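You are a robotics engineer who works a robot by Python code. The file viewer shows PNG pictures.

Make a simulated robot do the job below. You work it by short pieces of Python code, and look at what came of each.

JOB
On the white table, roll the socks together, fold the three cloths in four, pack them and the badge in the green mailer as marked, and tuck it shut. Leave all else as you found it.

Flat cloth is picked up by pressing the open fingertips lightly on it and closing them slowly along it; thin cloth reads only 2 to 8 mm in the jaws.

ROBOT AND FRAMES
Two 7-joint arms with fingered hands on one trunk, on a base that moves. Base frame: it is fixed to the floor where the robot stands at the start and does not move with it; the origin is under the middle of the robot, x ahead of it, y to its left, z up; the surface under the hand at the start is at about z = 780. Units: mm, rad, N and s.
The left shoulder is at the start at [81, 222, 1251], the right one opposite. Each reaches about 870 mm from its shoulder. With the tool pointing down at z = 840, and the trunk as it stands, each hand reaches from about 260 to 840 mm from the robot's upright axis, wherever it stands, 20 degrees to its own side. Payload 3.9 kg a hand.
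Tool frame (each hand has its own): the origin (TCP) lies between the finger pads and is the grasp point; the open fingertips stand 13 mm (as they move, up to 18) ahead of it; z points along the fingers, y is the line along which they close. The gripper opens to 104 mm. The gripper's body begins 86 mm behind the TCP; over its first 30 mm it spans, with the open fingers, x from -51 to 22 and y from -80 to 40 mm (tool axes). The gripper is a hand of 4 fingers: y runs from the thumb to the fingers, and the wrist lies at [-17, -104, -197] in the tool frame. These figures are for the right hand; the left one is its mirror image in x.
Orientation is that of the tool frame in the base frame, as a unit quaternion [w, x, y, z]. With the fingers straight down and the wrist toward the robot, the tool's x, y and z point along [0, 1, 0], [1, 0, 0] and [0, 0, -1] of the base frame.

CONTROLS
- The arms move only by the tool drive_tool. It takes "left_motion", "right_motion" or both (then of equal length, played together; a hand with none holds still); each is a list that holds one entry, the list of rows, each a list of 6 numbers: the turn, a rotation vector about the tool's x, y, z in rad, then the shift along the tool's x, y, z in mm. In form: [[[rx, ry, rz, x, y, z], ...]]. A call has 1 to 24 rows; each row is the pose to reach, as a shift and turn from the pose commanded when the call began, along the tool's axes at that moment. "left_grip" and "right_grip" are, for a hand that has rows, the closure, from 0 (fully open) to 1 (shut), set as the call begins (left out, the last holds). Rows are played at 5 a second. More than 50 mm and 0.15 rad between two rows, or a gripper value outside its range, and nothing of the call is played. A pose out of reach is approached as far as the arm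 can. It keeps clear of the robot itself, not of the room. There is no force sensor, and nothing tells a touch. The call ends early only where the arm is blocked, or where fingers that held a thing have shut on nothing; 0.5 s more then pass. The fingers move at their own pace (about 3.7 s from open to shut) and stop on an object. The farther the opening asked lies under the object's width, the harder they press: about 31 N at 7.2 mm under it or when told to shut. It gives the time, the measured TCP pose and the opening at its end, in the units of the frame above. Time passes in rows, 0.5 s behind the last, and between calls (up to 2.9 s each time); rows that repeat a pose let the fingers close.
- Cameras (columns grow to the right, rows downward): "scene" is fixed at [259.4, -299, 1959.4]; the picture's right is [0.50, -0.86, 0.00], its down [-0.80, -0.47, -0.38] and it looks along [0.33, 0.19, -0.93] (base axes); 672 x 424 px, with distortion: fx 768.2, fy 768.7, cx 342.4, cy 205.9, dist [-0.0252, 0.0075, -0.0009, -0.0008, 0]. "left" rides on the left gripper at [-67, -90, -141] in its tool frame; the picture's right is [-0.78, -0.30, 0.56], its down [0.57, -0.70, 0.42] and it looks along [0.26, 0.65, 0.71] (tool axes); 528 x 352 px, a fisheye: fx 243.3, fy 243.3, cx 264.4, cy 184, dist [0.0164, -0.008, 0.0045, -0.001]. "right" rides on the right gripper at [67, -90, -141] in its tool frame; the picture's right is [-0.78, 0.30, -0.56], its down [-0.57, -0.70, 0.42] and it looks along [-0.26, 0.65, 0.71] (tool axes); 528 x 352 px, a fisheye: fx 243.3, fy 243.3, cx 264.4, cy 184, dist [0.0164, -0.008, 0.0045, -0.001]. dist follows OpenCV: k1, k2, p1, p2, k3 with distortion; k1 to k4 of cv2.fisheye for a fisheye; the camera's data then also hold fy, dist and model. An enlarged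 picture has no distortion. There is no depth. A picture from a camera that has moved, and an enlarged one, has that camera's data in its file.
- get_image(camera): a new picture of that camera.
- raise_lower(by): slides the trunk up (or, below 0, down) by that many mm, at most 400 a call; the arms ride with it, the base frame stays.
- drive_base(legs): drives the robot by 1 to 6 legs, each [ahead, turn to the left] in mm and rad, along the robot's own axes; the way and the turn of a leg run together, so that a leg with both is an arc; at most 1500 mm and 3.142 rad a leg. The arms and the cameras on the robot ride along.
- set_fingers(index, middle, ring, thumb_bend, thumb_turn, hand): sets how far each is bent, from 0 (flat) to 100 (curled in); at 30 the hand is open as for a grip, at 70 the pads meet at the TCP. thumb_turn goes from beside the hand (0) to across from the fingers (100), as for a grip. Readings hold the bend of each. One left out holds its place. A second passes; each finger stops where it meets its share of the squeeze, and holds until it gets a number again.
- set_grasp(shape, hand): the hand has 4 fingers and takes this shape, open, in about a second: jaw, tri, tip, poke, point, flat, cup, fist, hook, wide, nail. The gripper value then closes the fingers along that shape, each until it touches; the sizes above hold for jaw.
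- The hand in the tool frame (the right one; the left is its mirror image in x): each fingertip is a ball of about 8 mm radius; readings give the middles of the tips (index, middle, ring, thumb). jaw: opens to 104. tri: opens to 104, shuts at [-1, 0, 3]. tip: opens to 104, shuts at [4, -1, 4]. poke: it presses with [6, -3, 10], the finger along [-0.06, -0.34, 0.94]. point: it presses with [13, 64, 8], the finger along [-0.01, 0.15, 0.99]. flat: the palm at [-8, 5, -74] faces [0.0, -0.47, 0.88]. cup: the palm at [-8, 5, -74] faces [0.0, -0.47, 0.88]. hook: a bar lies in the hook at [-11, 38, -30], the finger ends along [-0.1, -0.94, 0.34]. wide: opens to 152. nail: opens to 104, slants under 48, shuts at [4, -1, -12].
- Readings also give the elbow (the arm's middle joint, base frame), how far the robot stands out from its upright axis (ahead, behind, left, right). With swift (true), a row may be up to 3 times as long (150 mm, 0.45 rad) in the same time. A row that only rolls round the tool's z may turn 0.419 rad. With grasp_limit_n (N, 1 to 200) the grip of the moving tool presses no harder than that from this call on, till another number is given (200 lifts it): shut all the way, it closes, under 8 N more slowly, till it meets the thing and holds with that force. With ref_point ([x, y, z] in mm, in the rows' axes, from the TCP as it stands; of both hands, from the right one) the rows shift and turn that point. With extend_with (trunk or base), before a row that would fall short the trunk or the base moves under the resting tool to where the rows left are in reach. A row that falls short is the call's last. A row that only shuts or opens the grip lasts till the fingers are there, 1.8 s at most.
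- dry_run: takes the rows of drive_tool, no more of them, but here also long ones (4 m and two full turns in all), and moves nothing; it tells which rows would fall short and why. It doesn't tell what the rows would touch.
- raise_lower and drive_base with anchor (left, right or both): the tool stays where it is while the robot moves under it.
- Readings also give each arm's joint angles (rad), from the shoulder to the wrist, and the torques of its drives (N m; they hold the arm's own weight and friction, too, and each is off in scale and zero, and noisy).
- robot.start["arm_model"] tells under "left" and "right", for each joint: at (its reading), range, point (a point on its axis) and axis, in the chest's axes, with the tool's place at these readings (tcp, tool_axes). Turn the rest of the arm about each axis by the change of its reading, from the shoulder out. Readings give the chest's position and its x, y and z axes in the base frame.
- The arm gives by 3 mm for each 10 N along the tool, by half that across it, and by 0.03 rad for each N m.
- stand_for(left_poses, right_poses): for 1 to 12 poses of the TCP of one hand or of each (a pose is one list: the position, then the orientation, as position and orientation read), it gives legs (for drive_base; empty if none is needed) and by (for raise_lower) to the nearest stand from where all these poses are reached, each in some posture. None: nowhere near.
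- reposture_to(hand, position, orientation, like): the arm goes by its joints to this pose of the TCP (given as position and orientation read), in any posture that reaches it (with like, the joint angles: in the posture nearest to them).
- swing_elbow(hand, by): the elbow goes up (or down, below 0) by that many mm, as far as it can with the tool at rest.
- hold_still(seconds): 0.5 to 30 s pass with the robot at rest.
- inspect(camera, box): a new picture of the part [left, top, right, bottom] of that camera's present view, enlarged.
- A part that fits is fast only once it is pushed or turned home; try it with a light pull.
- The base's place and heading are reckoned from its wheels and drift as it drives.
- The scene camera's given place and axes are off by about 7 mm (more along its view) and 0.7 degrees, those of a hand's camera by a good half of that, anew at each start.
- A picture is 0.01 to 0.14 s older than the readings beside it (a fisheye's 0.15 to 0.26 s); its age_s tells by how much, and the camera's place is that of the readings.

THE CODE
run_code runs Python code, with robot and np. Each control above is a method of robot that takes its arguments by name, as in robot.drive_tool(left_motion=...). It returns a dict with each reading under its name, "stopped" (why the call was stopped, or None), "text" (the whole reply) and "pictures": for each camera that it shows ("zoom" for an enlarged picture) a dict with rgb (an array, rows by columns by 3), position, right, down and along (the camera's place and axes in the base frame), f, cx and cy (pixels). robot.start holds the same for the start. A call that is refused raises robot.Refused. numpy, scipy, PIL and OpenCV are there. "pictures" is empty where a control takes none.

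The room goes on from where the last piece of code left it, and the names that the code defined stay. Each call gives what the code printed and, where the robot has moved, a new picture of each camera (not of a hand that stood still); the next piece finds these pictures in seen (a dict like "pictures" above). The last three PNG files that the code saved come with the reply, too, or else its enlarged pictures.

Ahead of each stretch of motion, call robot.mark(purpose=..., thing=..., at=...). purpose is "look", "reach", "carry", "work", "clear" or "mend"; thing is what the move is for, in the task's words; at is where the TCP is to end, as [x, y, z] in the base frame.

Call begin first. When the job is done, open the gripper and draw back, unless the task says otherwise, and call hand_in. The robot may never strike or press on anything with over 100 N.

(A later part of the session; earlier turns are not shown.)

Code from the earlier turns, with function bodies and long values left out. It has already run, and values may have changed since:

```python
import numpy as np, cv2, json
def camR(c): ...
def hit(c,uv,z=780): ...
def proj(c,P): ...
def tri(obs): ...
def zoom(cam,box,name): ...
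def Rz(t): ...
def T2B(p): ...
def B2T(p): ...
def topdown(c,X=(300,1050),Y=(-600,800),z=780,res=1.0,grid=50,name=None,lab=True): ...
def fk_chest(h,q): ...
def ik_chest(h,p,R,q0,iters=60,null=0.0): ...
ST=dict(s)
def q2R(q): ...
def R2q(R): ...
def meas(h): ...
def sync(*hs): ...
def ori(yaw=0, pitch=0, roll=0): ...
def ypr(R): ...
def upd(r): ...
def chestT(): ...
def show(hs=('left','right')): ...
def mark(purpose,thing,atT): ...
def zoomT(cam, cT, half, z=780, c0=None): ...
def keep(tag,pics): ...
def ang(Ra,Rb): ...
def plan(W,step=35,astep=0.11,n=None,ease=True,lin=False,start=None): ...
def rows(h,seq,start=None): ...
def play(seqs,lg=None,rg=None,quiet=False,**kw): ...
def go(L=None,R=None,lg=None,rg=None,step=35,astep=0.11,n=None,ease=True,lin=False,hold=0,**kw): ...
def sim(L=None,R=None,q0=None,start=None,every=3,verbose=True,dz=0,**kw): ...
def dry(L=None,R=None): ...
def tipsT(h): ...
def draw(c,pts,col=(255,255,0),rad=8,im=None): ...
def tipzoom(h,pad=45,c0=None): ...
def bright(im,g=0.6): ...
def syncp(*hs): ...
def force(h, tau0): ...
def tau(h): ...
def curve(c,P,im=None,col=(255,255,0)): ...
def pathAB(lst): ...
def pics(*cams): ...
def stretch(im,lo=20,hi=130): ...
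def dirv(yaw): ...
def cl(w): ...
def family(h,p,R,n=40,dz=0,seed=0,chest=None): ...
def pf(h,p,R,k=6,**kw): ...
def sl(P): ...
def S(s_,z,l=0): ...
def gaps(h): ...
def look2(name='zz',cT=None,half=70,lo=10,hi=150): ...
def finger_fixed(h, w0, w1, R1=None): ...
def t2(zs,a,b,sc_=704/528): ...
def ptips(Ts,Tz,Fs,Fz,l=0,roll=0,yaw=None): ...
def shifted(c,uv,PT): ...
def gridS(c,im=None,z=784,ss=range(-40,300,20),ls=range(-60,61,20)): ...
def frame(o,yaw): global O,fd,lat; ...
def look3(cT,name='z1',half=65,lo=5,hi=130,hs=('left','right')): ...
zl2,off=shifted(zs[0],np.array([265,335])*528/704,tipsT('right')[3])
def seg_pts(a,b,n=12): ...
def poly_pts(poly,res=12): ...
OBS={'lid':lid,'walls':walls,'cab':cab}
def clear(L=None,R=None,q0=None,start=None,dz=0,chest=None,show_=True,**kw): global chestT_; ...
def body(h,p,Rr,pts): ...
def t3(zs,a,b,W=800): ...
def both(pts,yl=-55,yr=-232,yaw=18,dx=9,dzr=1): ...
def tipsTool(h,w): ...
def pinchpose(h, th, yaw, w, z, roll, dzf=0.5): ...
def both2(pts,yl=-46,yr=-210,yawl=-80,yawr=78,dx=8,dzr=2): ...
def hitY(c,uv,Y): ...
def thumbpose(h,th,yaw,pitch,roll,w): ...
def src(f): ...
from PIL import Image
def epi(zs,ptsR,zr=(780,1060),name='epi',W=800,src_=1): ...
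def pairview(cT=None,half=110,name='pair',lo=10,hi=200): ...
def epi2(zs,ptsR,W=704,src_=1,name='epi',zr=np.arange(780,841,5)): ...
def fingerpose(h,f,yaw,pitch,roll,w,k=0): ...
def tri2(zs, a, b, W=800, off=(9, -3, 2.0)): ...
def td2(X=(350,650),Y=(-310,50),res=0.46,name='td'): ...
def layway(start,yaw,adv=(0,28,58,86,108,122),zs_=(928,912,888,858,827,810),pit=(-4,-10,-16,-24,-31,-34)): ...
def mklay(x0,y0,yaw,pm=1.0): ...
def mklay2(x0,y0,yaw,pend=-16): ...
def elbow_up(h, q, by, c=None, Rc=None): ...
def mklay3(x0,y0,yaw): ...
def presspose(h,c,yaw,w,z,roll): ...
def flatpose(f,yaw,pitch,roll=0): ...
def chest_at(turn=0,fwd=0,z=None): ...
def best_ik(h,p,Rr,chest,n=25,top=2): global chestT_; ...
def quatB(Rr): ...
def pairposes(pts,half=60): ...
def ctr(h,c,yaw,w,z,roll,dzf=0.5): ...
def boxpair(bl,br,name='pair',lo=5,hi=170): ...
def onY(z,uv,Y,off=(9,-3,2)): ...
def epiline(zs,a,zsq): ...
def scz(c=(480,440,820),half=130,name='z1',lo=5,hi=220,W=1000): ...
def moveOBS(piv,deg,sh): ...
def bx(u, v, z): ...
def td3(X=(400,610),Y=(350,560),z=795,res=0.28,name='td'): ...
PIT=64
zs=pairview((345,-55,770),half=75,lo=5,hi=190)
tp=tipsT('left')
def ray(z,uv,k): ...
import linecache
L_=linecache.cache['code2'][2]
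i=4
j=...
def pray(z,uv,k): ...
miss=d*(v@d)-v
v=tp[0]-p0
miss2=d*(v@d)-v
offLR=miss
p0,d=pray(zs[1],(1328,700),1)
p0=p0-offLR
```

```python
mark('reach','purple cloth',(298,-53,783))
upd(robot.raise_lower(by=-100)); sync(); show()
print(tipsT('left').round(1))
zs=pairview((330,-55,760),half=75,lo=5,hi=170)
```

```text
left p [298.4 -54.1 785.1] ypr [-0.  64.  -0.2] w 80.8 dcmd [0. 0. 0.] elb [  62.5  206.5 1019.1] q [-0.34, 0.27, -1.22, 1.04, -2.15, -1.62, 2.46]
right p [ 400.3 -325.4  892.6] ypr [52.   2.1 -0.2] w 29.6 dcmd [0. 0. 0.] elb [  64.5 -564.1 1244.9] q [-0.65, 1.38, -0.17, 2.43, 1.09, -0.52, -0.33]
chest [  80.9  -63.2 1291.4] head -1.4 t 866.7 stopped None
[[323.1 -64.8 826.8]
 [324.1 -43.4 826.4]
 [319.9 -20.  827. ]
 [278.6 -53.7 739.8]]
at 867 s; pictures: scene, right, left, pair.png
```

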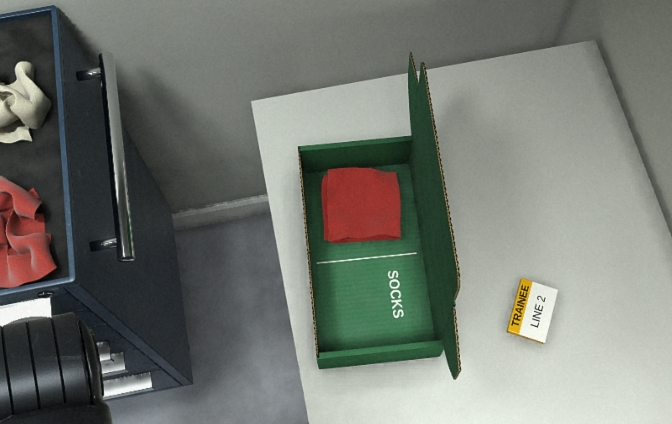

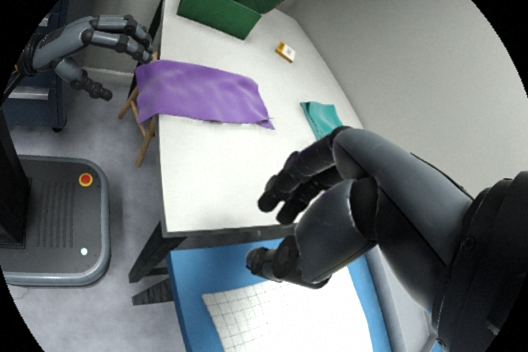

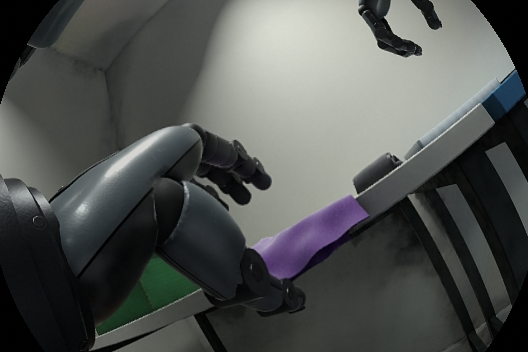

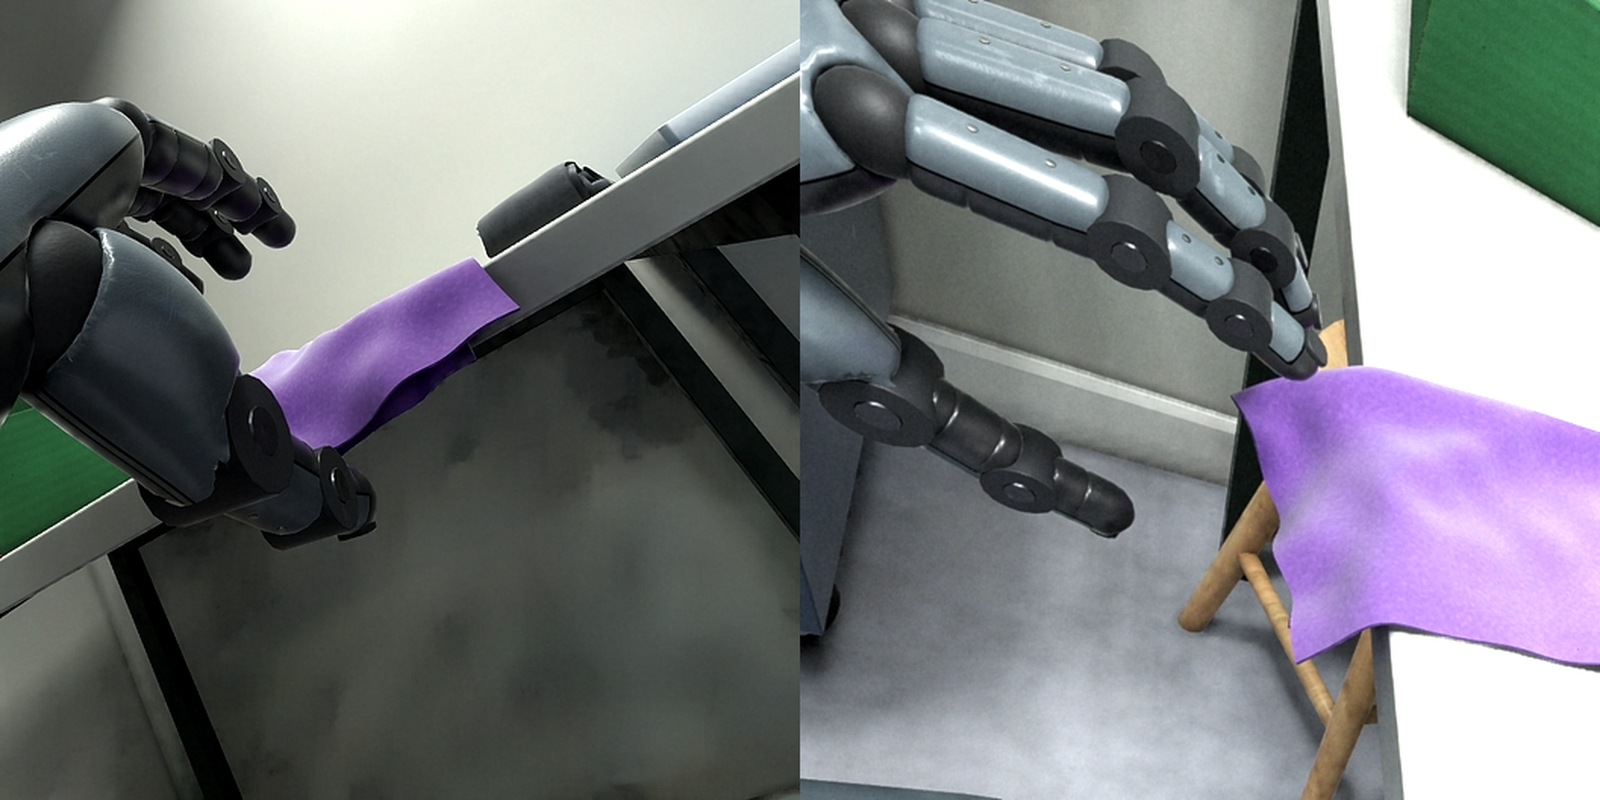

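```python
def cutX(z,uv,Xe,k=0):
    p0,d=pray(z,uv,k); return (p0+d*(Xe-p0[0])/d[0]).round(0).tolist()
print('edge top',cutX(zs[0],(500,258),353),cutX(zs[0],(100,497),353),'bottom',cutX(zs[0],(560,292),353),cutX(zs[0],(100,553),353))
print('hem',[cutX(zs[0],uv,326) for uv in [(519,308),(475,358),(420,397),(380,425),(345,452)]])
sc=[thumbpose('left',t_,0,PIT,0,80) for t_ in [(305,-57,715),(335,-57,708),(352,-57,712),(346,-57,738),(339,-57,760)]]
clear(L=sc); t=dry(L=sc)
for p,Rr in sc: print((p+(Rr@tipsTool('left',80).T).T).round(0).tolist())
```

```text
edge top [353.0, -129.0, 769.0] [353.0, 95.0, 774.0] bottom [353.0, -139.0, 747.0] [353.0, 109.0, 751.0]
hem [[326.0, -124.0, 752.0], [326.0, -102.0, 745.0], [326.0, -78.0, 743.0], [326.0, -60.0, 742.0], [326.0, -43.0, 739.0]]
left n 5 ikerr 0.0 margin 0.39 (6, 0) {'lid': (260, 'fing', 4), 'walls': (213, 'fing', 4), 'cab': (79, 'elbow', 4)} q [-0.28, 0.31, -1.18, 1.18, -2.11, -1.5, 2.39] elb [  81.8  218.5 1016.3]
arms (226, 'fing', 'fing', 4)
every row is in reach
left fingertips at the last pose, as now bent (base frame): [[203.0, -331.0, 846.0], [219.0, -317.0, 846.0], [234.0, -299.0, 846.0], [182.0, -292.0, 759.0]]
[[347.0, -66.0, 801.0], [348.0, -46.0, 801.0], [344.0, -25.0, 802.0], [305.0, -57.0, 715.0]]
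[[377.0, -66.0, 794.0], [378.0, -46.0, 794.0], [374.0, -25.0, 795.0], [335.0, -57.0, 708.0]]
[[394.0, -66.0, 798.0], [395.0, -46.0, 798.0], [391.0, -25.0, 799.0], [352.0, -57.0, 712.0]]
[[388.0, -66.0, 824.0], [389.0, -46.0, 824.0], [385.0, -25.0, 825.0], [346.0, -57.0, 738.0]]
[[381.0, -66.0, 846.0], [382.0, -46.0, 846.0], [378.0, -25.0, 847.0], [339.0, -57.0, 760.0]]
at 867 s; pictures: scene
```

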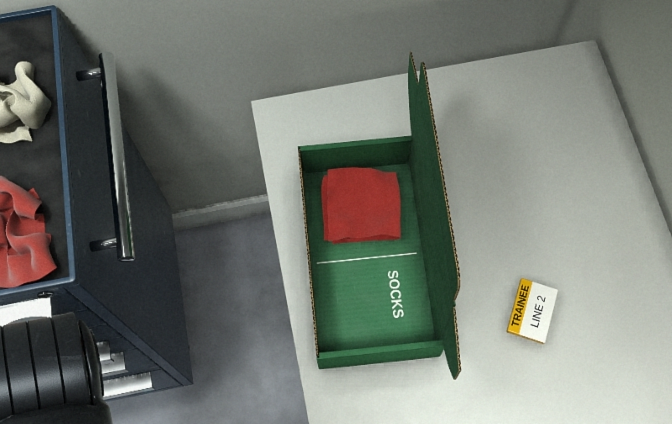

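```python
mark('reach','purple cloth',(357,-57,805))
sc=[thumbpose('left',t_,0,PIT,0,80) for t_ in [(305,-57,721),(334,-57,712),(349,-57,715),(346,-57,738),(338,-57,761)]]
go(L=sc,step=14)
print(tipsT('left').round(1))
zs=pairview((335,-55,765),half=70,lo=5,hi=170)
```

```text
left p [356.7 -57.1 805.4] ypr [ 0.6 64.1 -0.4] w 80.8 dcmd [ 0.4 -0.1 -0.5] elb [  83.7  218.3 1016. ] q [-0.28, 0.31, -1.2, 1.18, -2.09, -1.51, 2.39]
chest [  81.   -63.5 1291.4] head -1.4 t 869.0 stopped None
[[381.5 -67.6 847.1]
 [382.4 -46.2 846.7]
 [377.9 -22.8 847.3]
 [337.  -56.9 760.1]]
at 869 s; pictures: scene, left, pair.png
```

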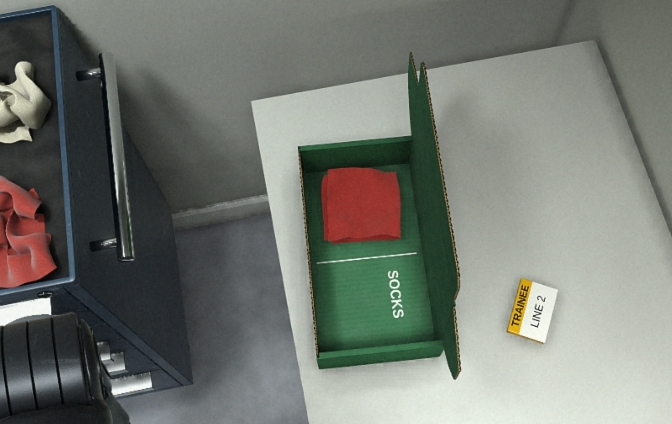

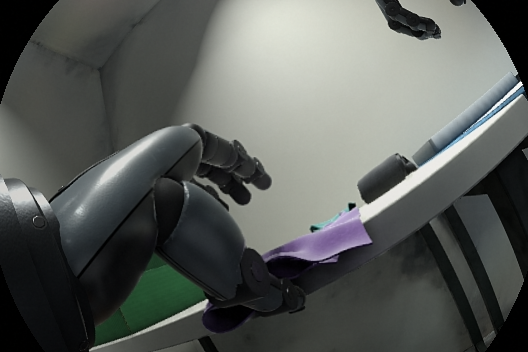

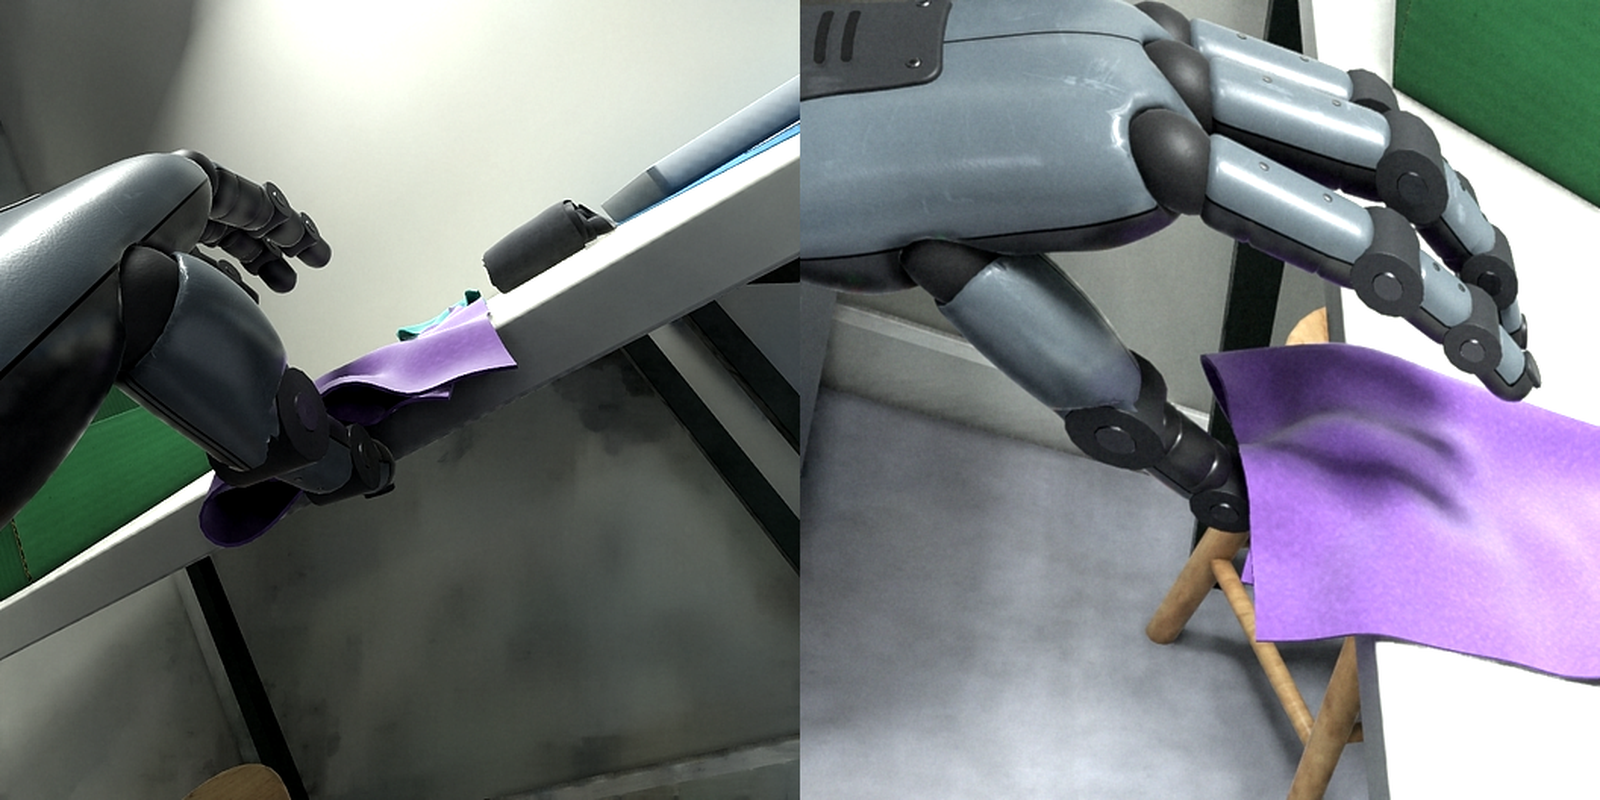

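```python
zs=pairview((325,-57,772),half=30,lo=0,hi=90)
```

```text
at 869 s; pictures: pair.png
```

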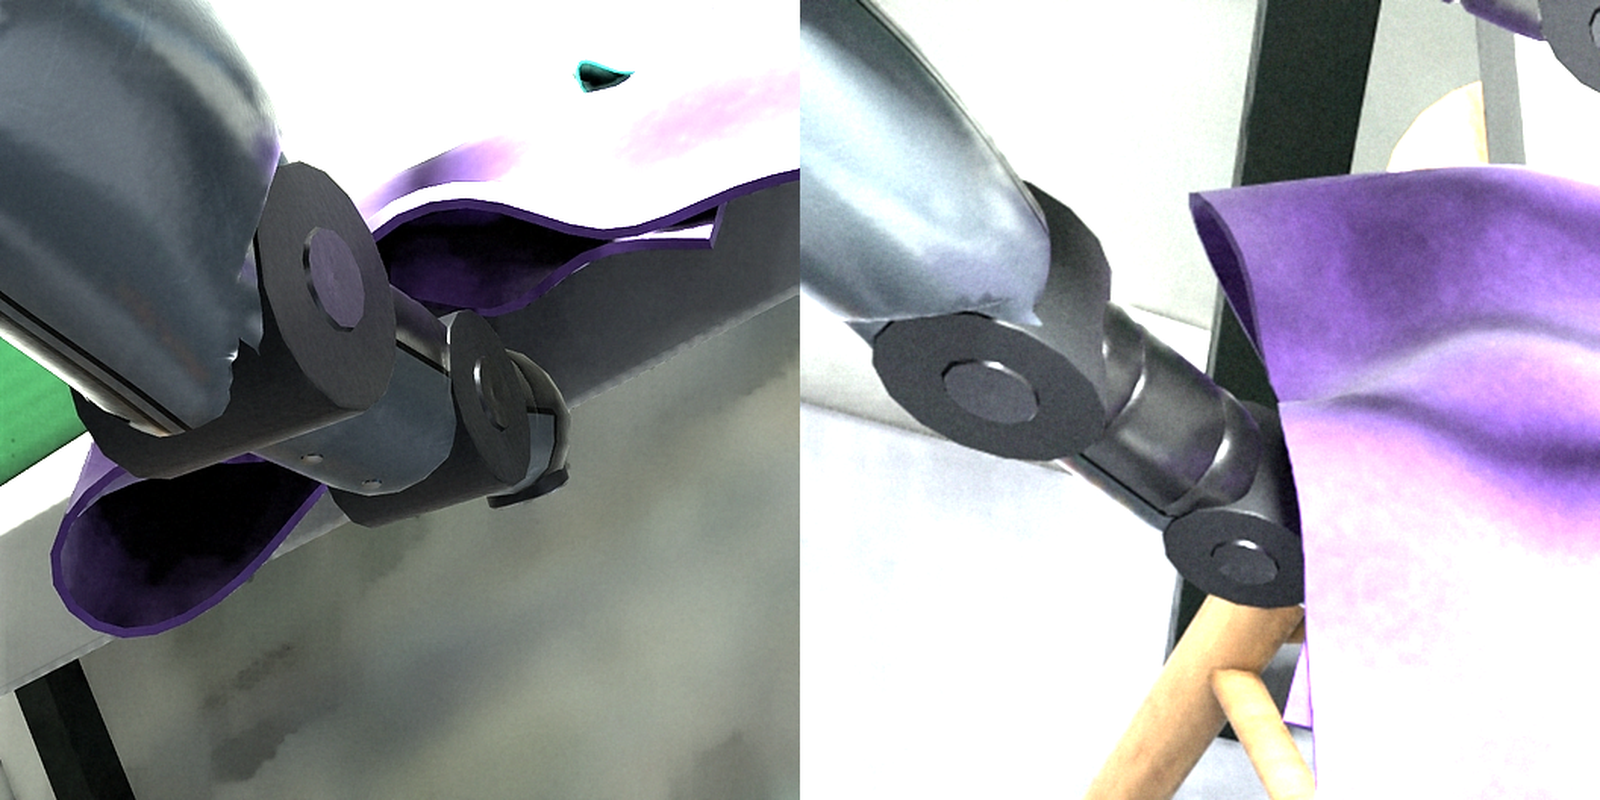

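```python
mark('reach','purple cloth',(343,-57,783))
seq=[]
N=15
for i in range(1,N+1):
    w=max(80-5.6*max(i-0.3,0),0); s_=min(i/12,1)
    seq.append(thumbpose('left',(338+2*s_,-57,761+14*s_),0,PIT,0,w))
play({'left':seq+[seq[-1]]*2},lg=1.0,grasp_limit_n=14)
print(tipsT('left').round(1),gaps('left'))
zs=pairview((340,-57,780),half=60,lo=5,hi=160)
```

```text
left p [340.8 -56.5 783. ] ypr [ 0.5 64.2 -0.3] w 0.0 dcmd [ 0.   0.5 -1. ] elb [  84.6  204.3 1013. ] q [-0.27, 0.26, -1.2, 1.04, -2.1, -1.57, 2.45]
chest [  80.9  -63.5 1291.4] head -1.4 t 875.8 stopped None
[[346.  -63.5 783.2]
 [344.8 -45.8 782.9]
 [340.6 -27.  782.7]
 [338.8 -55.5 770.8]] [ 0.5  0.6 14.9]
at 876 s; pictures: scene, left, pair.png
```

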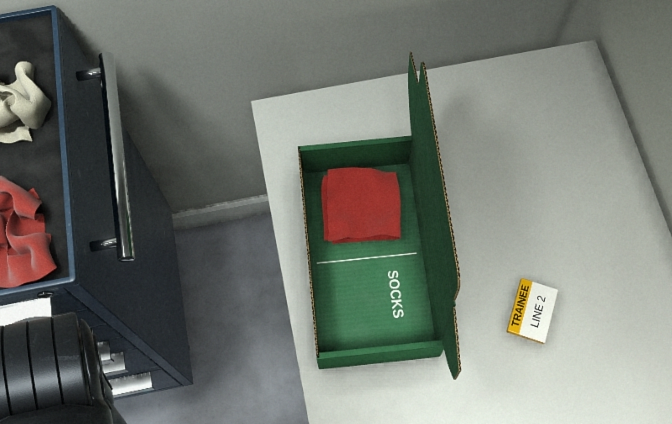

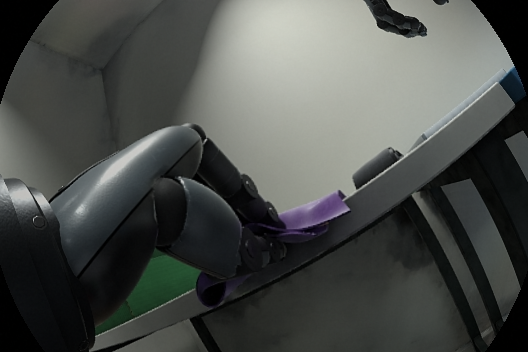

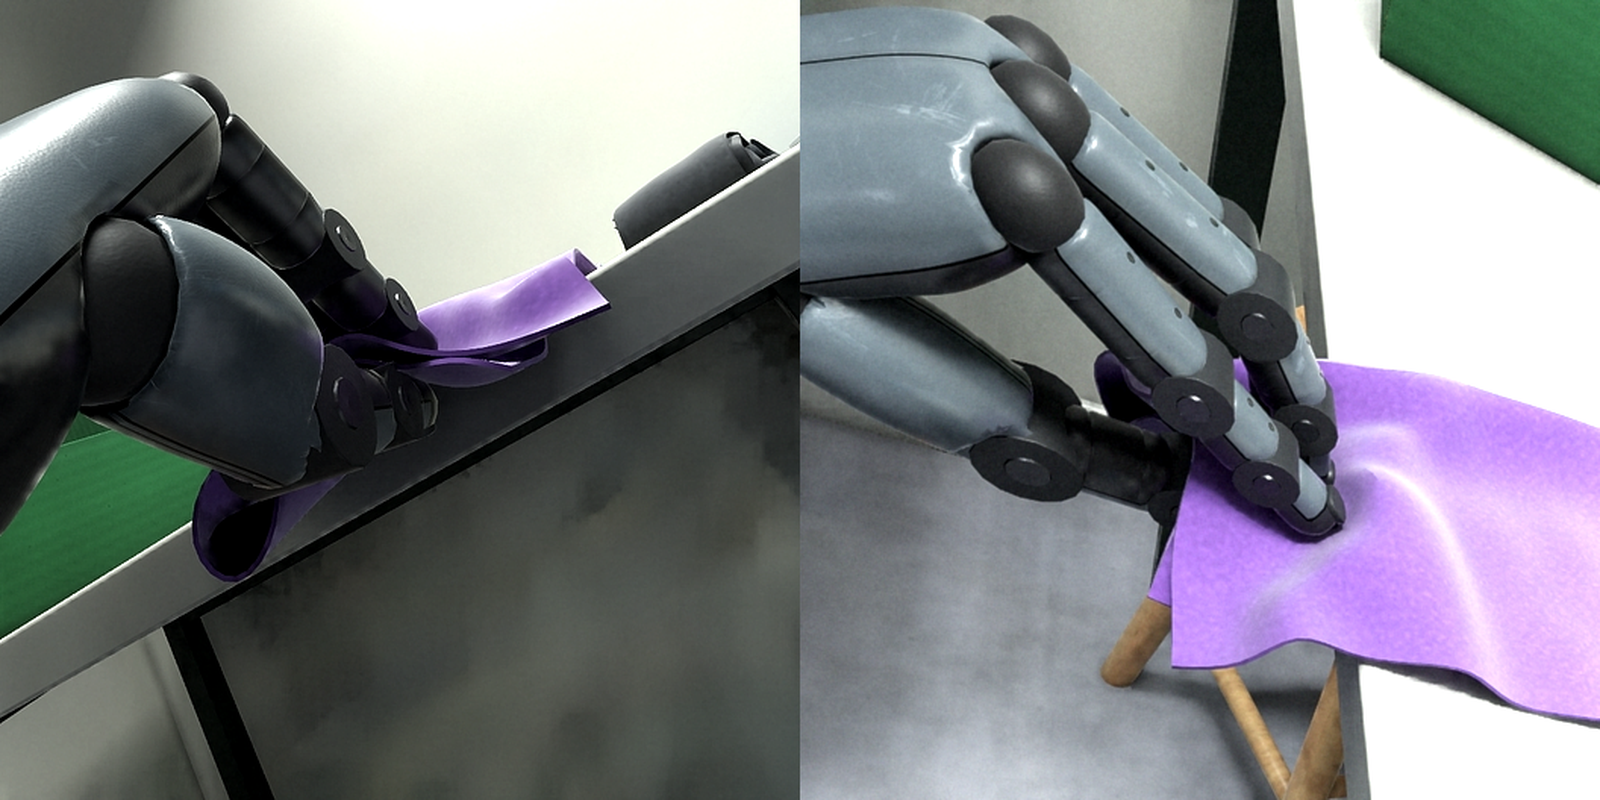

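```python
mark('carry','purple cloth',(460,30,1045))
upd(robot.raise_lower(by=100)); sync(); show(); print(gaps('left'))
pL=[((375,-55,925),ori(-8,38,0)),((415,-45,975),ori(-28,12,0)),((448,-15,1025),ori(-58,2,0)),((460,30,1050),ori(-88,0,0))]
res=clear(L=pL); t=dry(L=pL)
pM=[((458,130,1060),ori(-92,0,2)),((464,240,1060),ori(-93,0,4)),((480,350,1030),ori(-94,-2,5))]
res=clear(L=pL+pM); t=dry(L=pL+pM)
```

```text
left p [341.3 -56.9 882.7] ypr [ 0.5 64.2 -0.3] w 0.0 dcmd [0. 0. 0.] elb [  81.3  203.4 1113.1] q [-0.28, 0.26, -1.19, 1.05, -2.12, -1.56, 2.46]
right p [ 400.4 -325.7  991.5] ypr [52.   2.3 -0.2] w 29.6 dcmd [0. 0. 0.] elb [  64.3 -564.1 1344.1] q [-0.65, 1.38, -0.17, 2.43, 1.08, -0.51, -0.33]
chest [  81.2  -63.8 1390.6] head -1.4 t 877.6 stopped None
[-1.  -0.3 14.7]
left n 21 ikerr 0.1 margin 0.06 (4, 16) {'lid': (102, 'wrist', 20), 'walls': (214, 'fing', 1), 'cab': (114, 'elbow', 3)} q [0.59, 1.33, -1.03, 2.41, 1.38, -0.78, -0.43] elb [ 281.5  417.3 1335.9]
arms (201, 'fing', 'fing', 8)
every row is in reach
left fingertips at the last pose, as now bent (base frame): [[321.0, -322.0, 1046.0], [334.0, -334.0, 1046.0], [348.0, -347.0, 1050.0], [336.0, -319.0, 1047.0]]
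left n 30 ikerr 0.2 margin 0.07 (4, 15) {'lid': (35, 'palm', 29), 'walls': (167, 'fing', 29), 'cab': (114, 'elbow', 3)} q [0.37, 1.79, -0.88, 1.85, 2.4, -0.96, -1.84] elb [ 205.4  440.3 1441.4]
arms (201, 'fing', 'fing', 8)
every row is in reach
left fingertips at the last pose, as now bent (base frame): [[574.0, -125.0, 1026.0], [587.0, -138.0, 1027.0], [598.0, -152.0, 1033.0], [590.0, -123.0, 1028.0]]
at 878 s; pictures: scene, right, left
```

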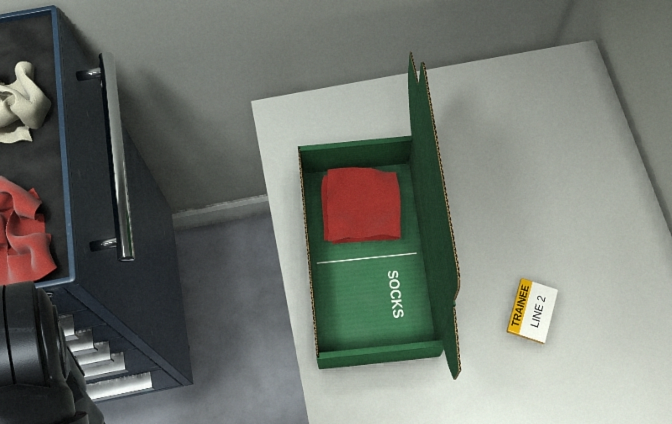

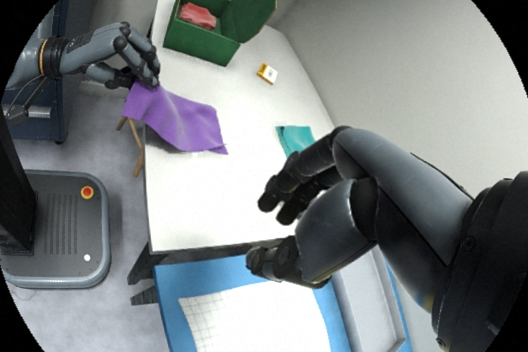

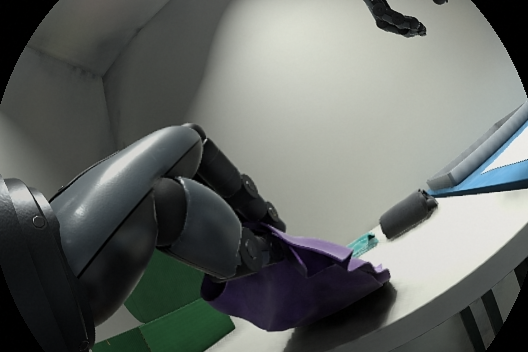

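```python
pL=[((385,-58,925),ori(-6,42,0)),((440,-60,980),ori(-18,20,0)),((488,-60,1040),ori(-34,4,0))]
res=clear(L=pL); t=dry(L=pL)
if 'every row' in t:
    go(L=pL,step=26,astep=0.11); print(gaps('left'))
    zs=pairview((485,-60,900),half=140,lo=5,hi=170)
```

```text
left n 13 ikerr 0.2 margin 0.21 (4, 12) {'lid': (152, 'fing', 11), 'walls': (213, 'fing', 0), 'cab': (115, 'elbow', 2)} q [0.05, 0.53, -0.89, 2.3, 0.03, -1.25, 0.52] elb [ 193.8  282.4 1130.9]
arms (194, 'fing', 'fing', 7)
every row is in reach
left fingertips at the last pose, as now bent (base frame): [[272.0, -410.0, 1036.0], [290.0, -406.0, 1036.0], [308.0, -402.0, 1040.0], [278.0, -395.0, 1036.0]]
left p [ 488.1  -60.3 1040. ] ypr [-34.1   3.6   0.1] w 0.0 dcmd [ 0.1 -0.3  0. ] elb [ 201.8  288.8 1135.1] q [0.08, 0.56, -0.91, 2.3, 0.05, -1.26, 0.55]
chest [  81.   -63.5 1390.5] head -1.4 t 880.8 stopped None
[-1.5 -0.3 14.7]
at 882 s; pictures: scene, left, pair.png
```

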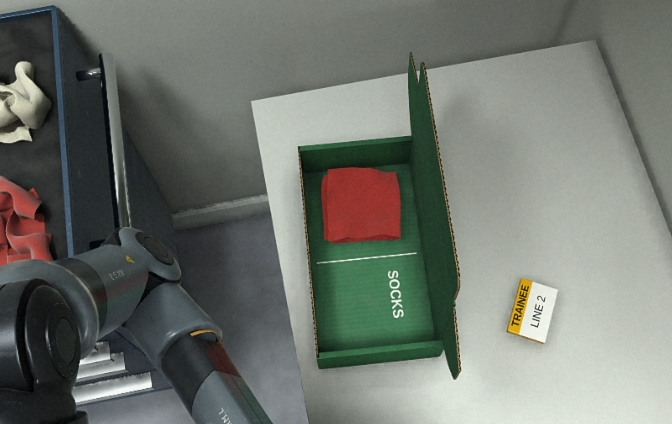

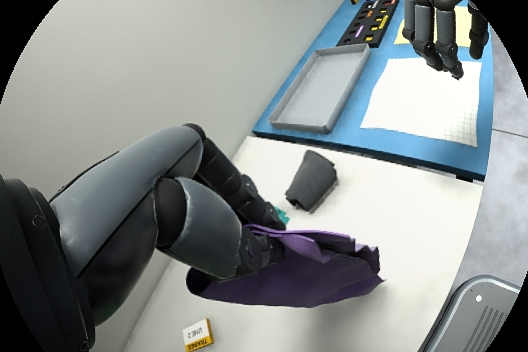

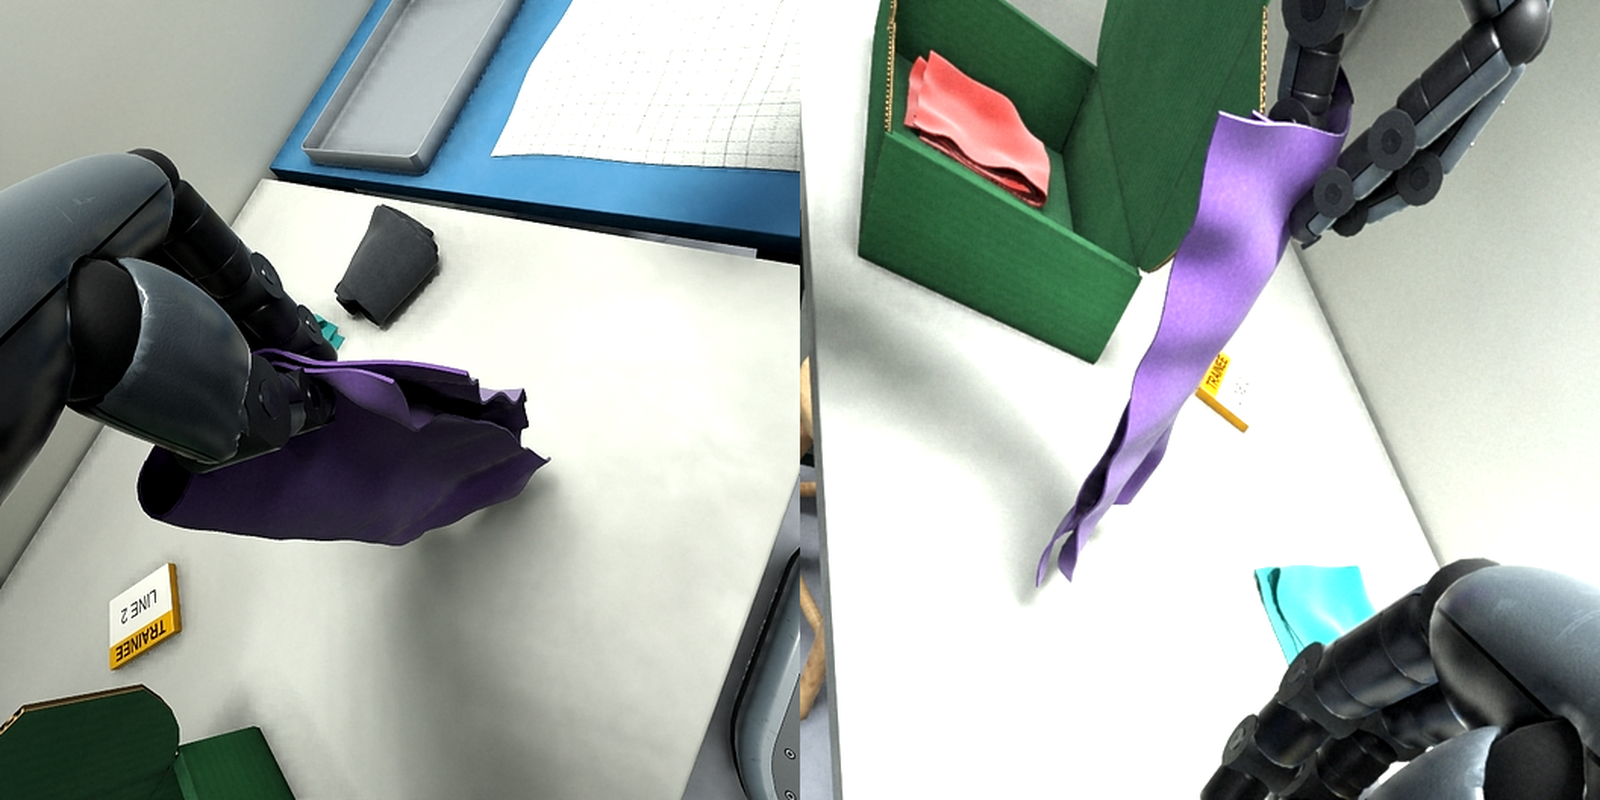

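```python
for a,b in [((549,459),(1038,588)),((525,428),(1072,581)),((525,392),(1072,581)),((405,545),(1122,502)),((470,372),(1220,112)),((395,378),(1252,112))]:
    print(a,tri2(zs,a,b))
# joint-space way to the high-elbow posture
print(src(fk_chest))
c,Rc=chestT(); chestT_=(c,Rc)
tgt=(np.array([462,60,1058.]),ori(-90,0,0))
q1,ep,er,pts=ik_chest('left',Rc.T@(tgt[0]-c),Rc.T@tgt[1],np.array([1.5,1.22,-2.2,2.03,-0.63,0.26,1.64])); print(np.round(q1,2),ep,er,Rc@pts[3]+c)
q0=np.array(ST['left_joint angles'])
for s_ in np.linspace(0,1,7):
    q=q0+(q1-q0)*s_; pc,Ro,pts,_=fk_chest('left',q); p=Rc@pc+c; Rr=Rc@Ro
    parts=body('left',p,Rr,pts)
    print(round(s_,2),p.round(),np.round(ypr(Rr)),{on:round(float(min(np.linalg.norm(P_[:,None]-ob[None],axis=2).min()-r_ for nm,P_,r_ in parts))) for on,ob in OBS.items()})
```

```text
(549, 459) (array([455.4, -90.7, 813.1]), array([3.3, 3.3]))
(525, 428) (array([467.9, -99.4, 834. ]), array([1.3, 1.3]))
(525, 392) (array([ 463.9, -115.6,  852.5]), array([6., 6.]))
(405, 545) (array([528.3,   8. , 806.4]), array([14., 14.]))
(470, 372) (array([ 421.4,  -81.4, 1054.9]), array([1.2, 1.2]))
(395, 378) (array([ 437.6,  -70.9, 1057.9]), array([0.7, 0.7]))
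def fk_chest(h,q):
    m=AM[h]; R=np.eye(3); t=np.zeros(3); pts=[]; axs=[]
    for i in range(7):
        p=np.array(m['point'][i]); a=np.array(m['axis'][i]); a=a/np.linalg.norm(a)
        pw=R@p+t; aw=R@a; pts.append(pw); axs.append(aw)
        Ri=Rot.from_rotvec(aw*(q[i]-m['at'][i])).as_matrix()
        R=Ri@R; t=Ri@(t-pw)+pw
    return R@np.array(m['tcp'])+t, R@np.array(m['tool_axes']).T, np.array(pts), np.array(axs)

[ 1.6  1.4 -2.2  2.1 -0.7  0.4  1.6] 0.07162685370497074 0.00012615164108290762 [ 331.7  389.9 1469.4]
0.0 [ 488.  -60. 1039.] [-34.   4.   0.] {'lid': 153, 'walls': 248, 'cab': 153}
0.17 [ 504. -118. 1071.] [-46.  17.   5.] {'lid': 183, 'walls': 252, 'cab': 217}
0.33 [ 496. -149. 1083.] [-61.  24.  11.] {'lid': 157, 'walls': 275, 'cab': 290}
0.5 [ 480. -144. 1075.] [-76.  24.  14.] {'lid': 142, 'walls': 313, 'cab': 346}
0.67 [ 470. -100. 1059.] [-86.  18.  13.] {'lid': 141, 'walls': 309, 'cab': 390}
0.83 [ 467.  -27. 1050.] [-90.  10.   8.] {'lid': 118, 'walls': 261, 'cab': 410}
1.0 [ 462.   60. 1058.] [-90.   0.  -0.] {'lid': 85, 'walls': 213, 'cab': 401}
at 882 s; pictures: none, as the robot has not moved
```

```python
mark('carry','purple cloth',(488,500,905))
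tgt=(np.array([460,75,1068.]),ori(-90,0,0))
q1,ep,er,pts=ik_chest('left',Rc.T@(tgt[0]-c),Rc.T@tgt[1],np.array([1.5,1.22,-2.2,2.03,-0.63,0.26,1.64])); print(np.round(q1,2))
upd(robot.reposture_to(hand='left',position=[float(v) for v in T2B(tgt[0])],orientation=[float(v) for v in quatB(tgt[1])],like=[float(v) for v in q1])); sync(); show(); print(gaps('left'))
zs=pairview((460,75,930),half=140,lo=5,hi=170)
```

```text
[ 1.6  1.5 -2.3  2.1 -0.7  0.4  1.6]
left p [ 459.9   75.  1068.1] ypr [-90.1   0.1  -0.2] w 0.0 dcmd [0. 0. 0.] elb [ 314.7  399.8 1472.9] q [1.59, 1.48, -2.23, 2.12, -0.7, 0.44, 1.62]
right p [ 400.1 -325.4  991.7] ypr [52.   2.1 -0.2] w 29.6 dcmd [0. 0. 0.] elb [  64.6 -564.3 1345. ] q [-0.65, 1.38, -0.17, 2.43, 1.08, -0.51, -0.33]
chest [  81.2  -63.4 1391.5] head -1.4 t 886.8 stopped None
[-1.5 -0.3 14.7]
at 888 s; pictures: scene, left, pair.png
```

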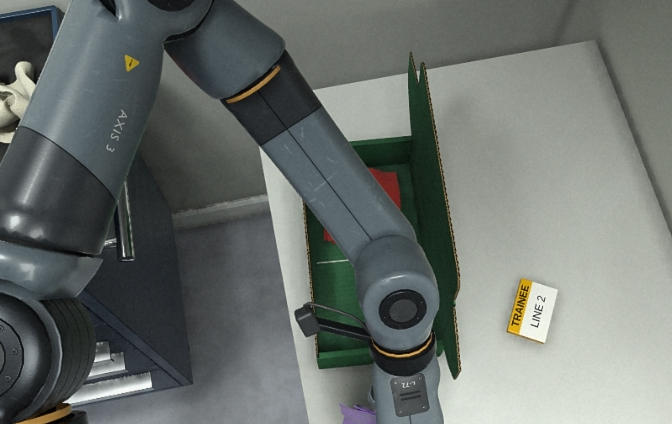

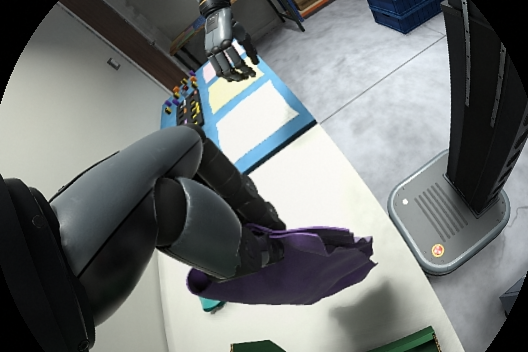

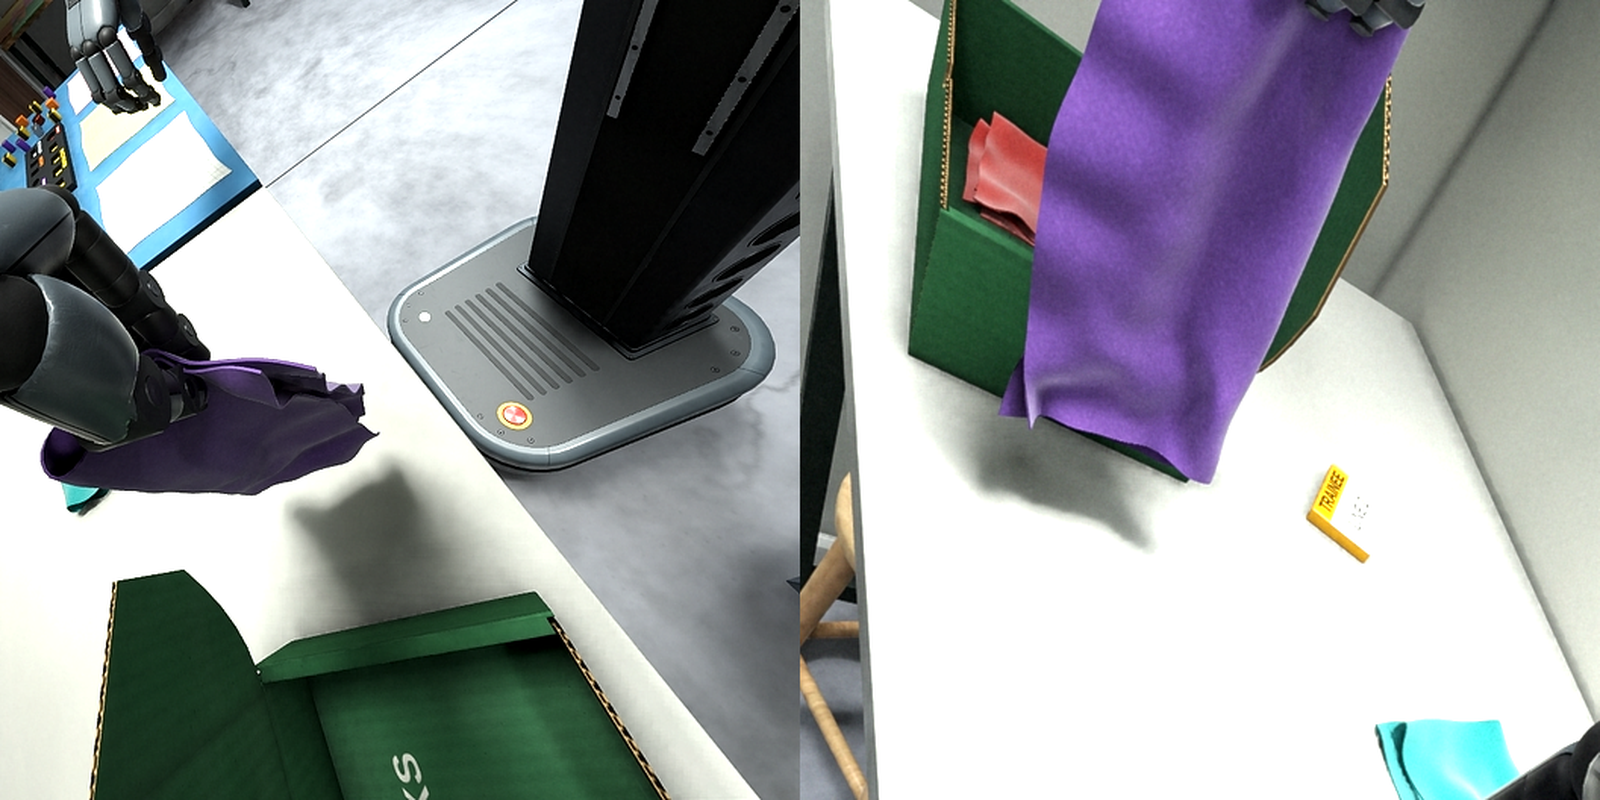

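```python
for a,b in [((379,433),(1002,415)),((362,412),(1032,430)),((363,385),(1032,430)),((258,494),(1212,483))]:
    print(a,tri2(zs,a,b))
pM=[((459,170,1058),ori(-92,0,2)),((466,255,1025),ori(-94,0,4)),((476,325,995),ori(-94,-2,5)),((484,385,990),ori(-94,-4,5))]
res=clear(L=pM); t=dry(L=pM)
```

```text
(379, 433) (array([414.9,  95.8, 838.4]), array([0.1, 0.1]))
(362, 412) (array([420.4,  77.2, 848.8]), array([4.5, 4.5]))
(363, 385) (array([410.6,  61. , 859.6]), array([8.5, 8.5]))
(258, 494) (array([533.5,  95.4, 847.4]), array([3.3, 3.3]))
left n 11 ikerr 0.0 margin 0.34 (3, 0) {'lid': (29, 'wrist', 10), 'walls': (131, 'fing', 10), 'cab': (298, 'cam', 8)} q [1.22, 1.66, -2.21, 1.5, -0.28, 0.89, 0.63] elb [ 253.8  430.7 1443.3]
arms (333, 'fing', 'fing', 0)
every row is in reach
left fingertips at the last pose, as now bent (base frame): [[604.0, -103.0, 986.0], [615.0, -117.0, 987.0], [626.0, -130.0, 993.0], [619.0, -101.0, 988.0]]
at 889 s; pictures: scene
```

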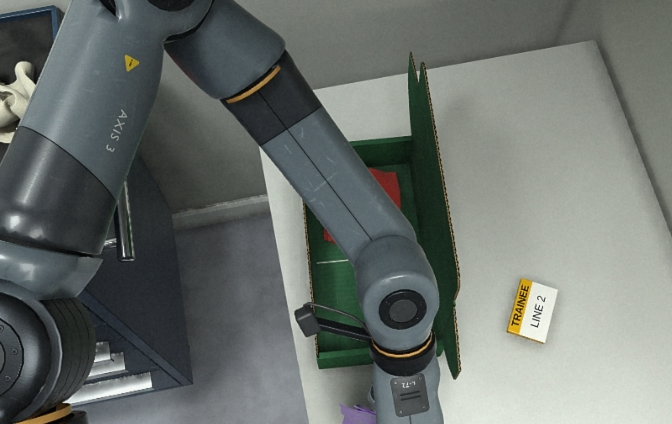

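```python
pM=[((457,170,1060),ori(-92,0,1)),((462,255,1035),ori(-94,0,2)),((471,330,1005),ori(-94,-2,3)),((480,395,992),ori(-94,-4,3))]
res=clear(L=pM)
go(L=pM,step=26); print(gaps('left'))
a=scz((495,400,800),105,name='z1',lo=5,hi=200)
topdown(a,X=(390,610),Y=(290,510),z=790,res=0.25,grid=20,name='td')
zl=zoomT('left',(490,400,830),85,z=830)
Image.fromarray(stretch(zl['rgb'],0,110)).resize((900,900),Image.LANCZOS).save('z2.png')
```

```text
left n 11 ikerr 0.0 margin 0.33 (3, 10) {'lid': (29, 'wrist', 10), 'walls': (130, 'fing', 10), 'cab': (305, 'cam', 9)} q [1.23, 1.65, -2.23, 1.46, -0.29, 0.94, 0.65] elb [ 256.6  429.9 1443. ]
arms (334, 'fing', 'fing', 0)
left p [479.1 395.3 992.3] ypr [-93.8  -4.4   3.2] w 0.0 dcmd [-0.9  0.3  0.3] elb [ 248.9  432.8 1438. ] q [1.12, 1.67, -2.09, 1.46, -0.34, 0.94, 0.68]
chest [  81.   -63.6 1391.6] head -1.4 t 892.3 stopped None
[-1.5 -0.3 14.7]
at 893 s; pictures: scene, left, z1.png, td.png, z2.png
```

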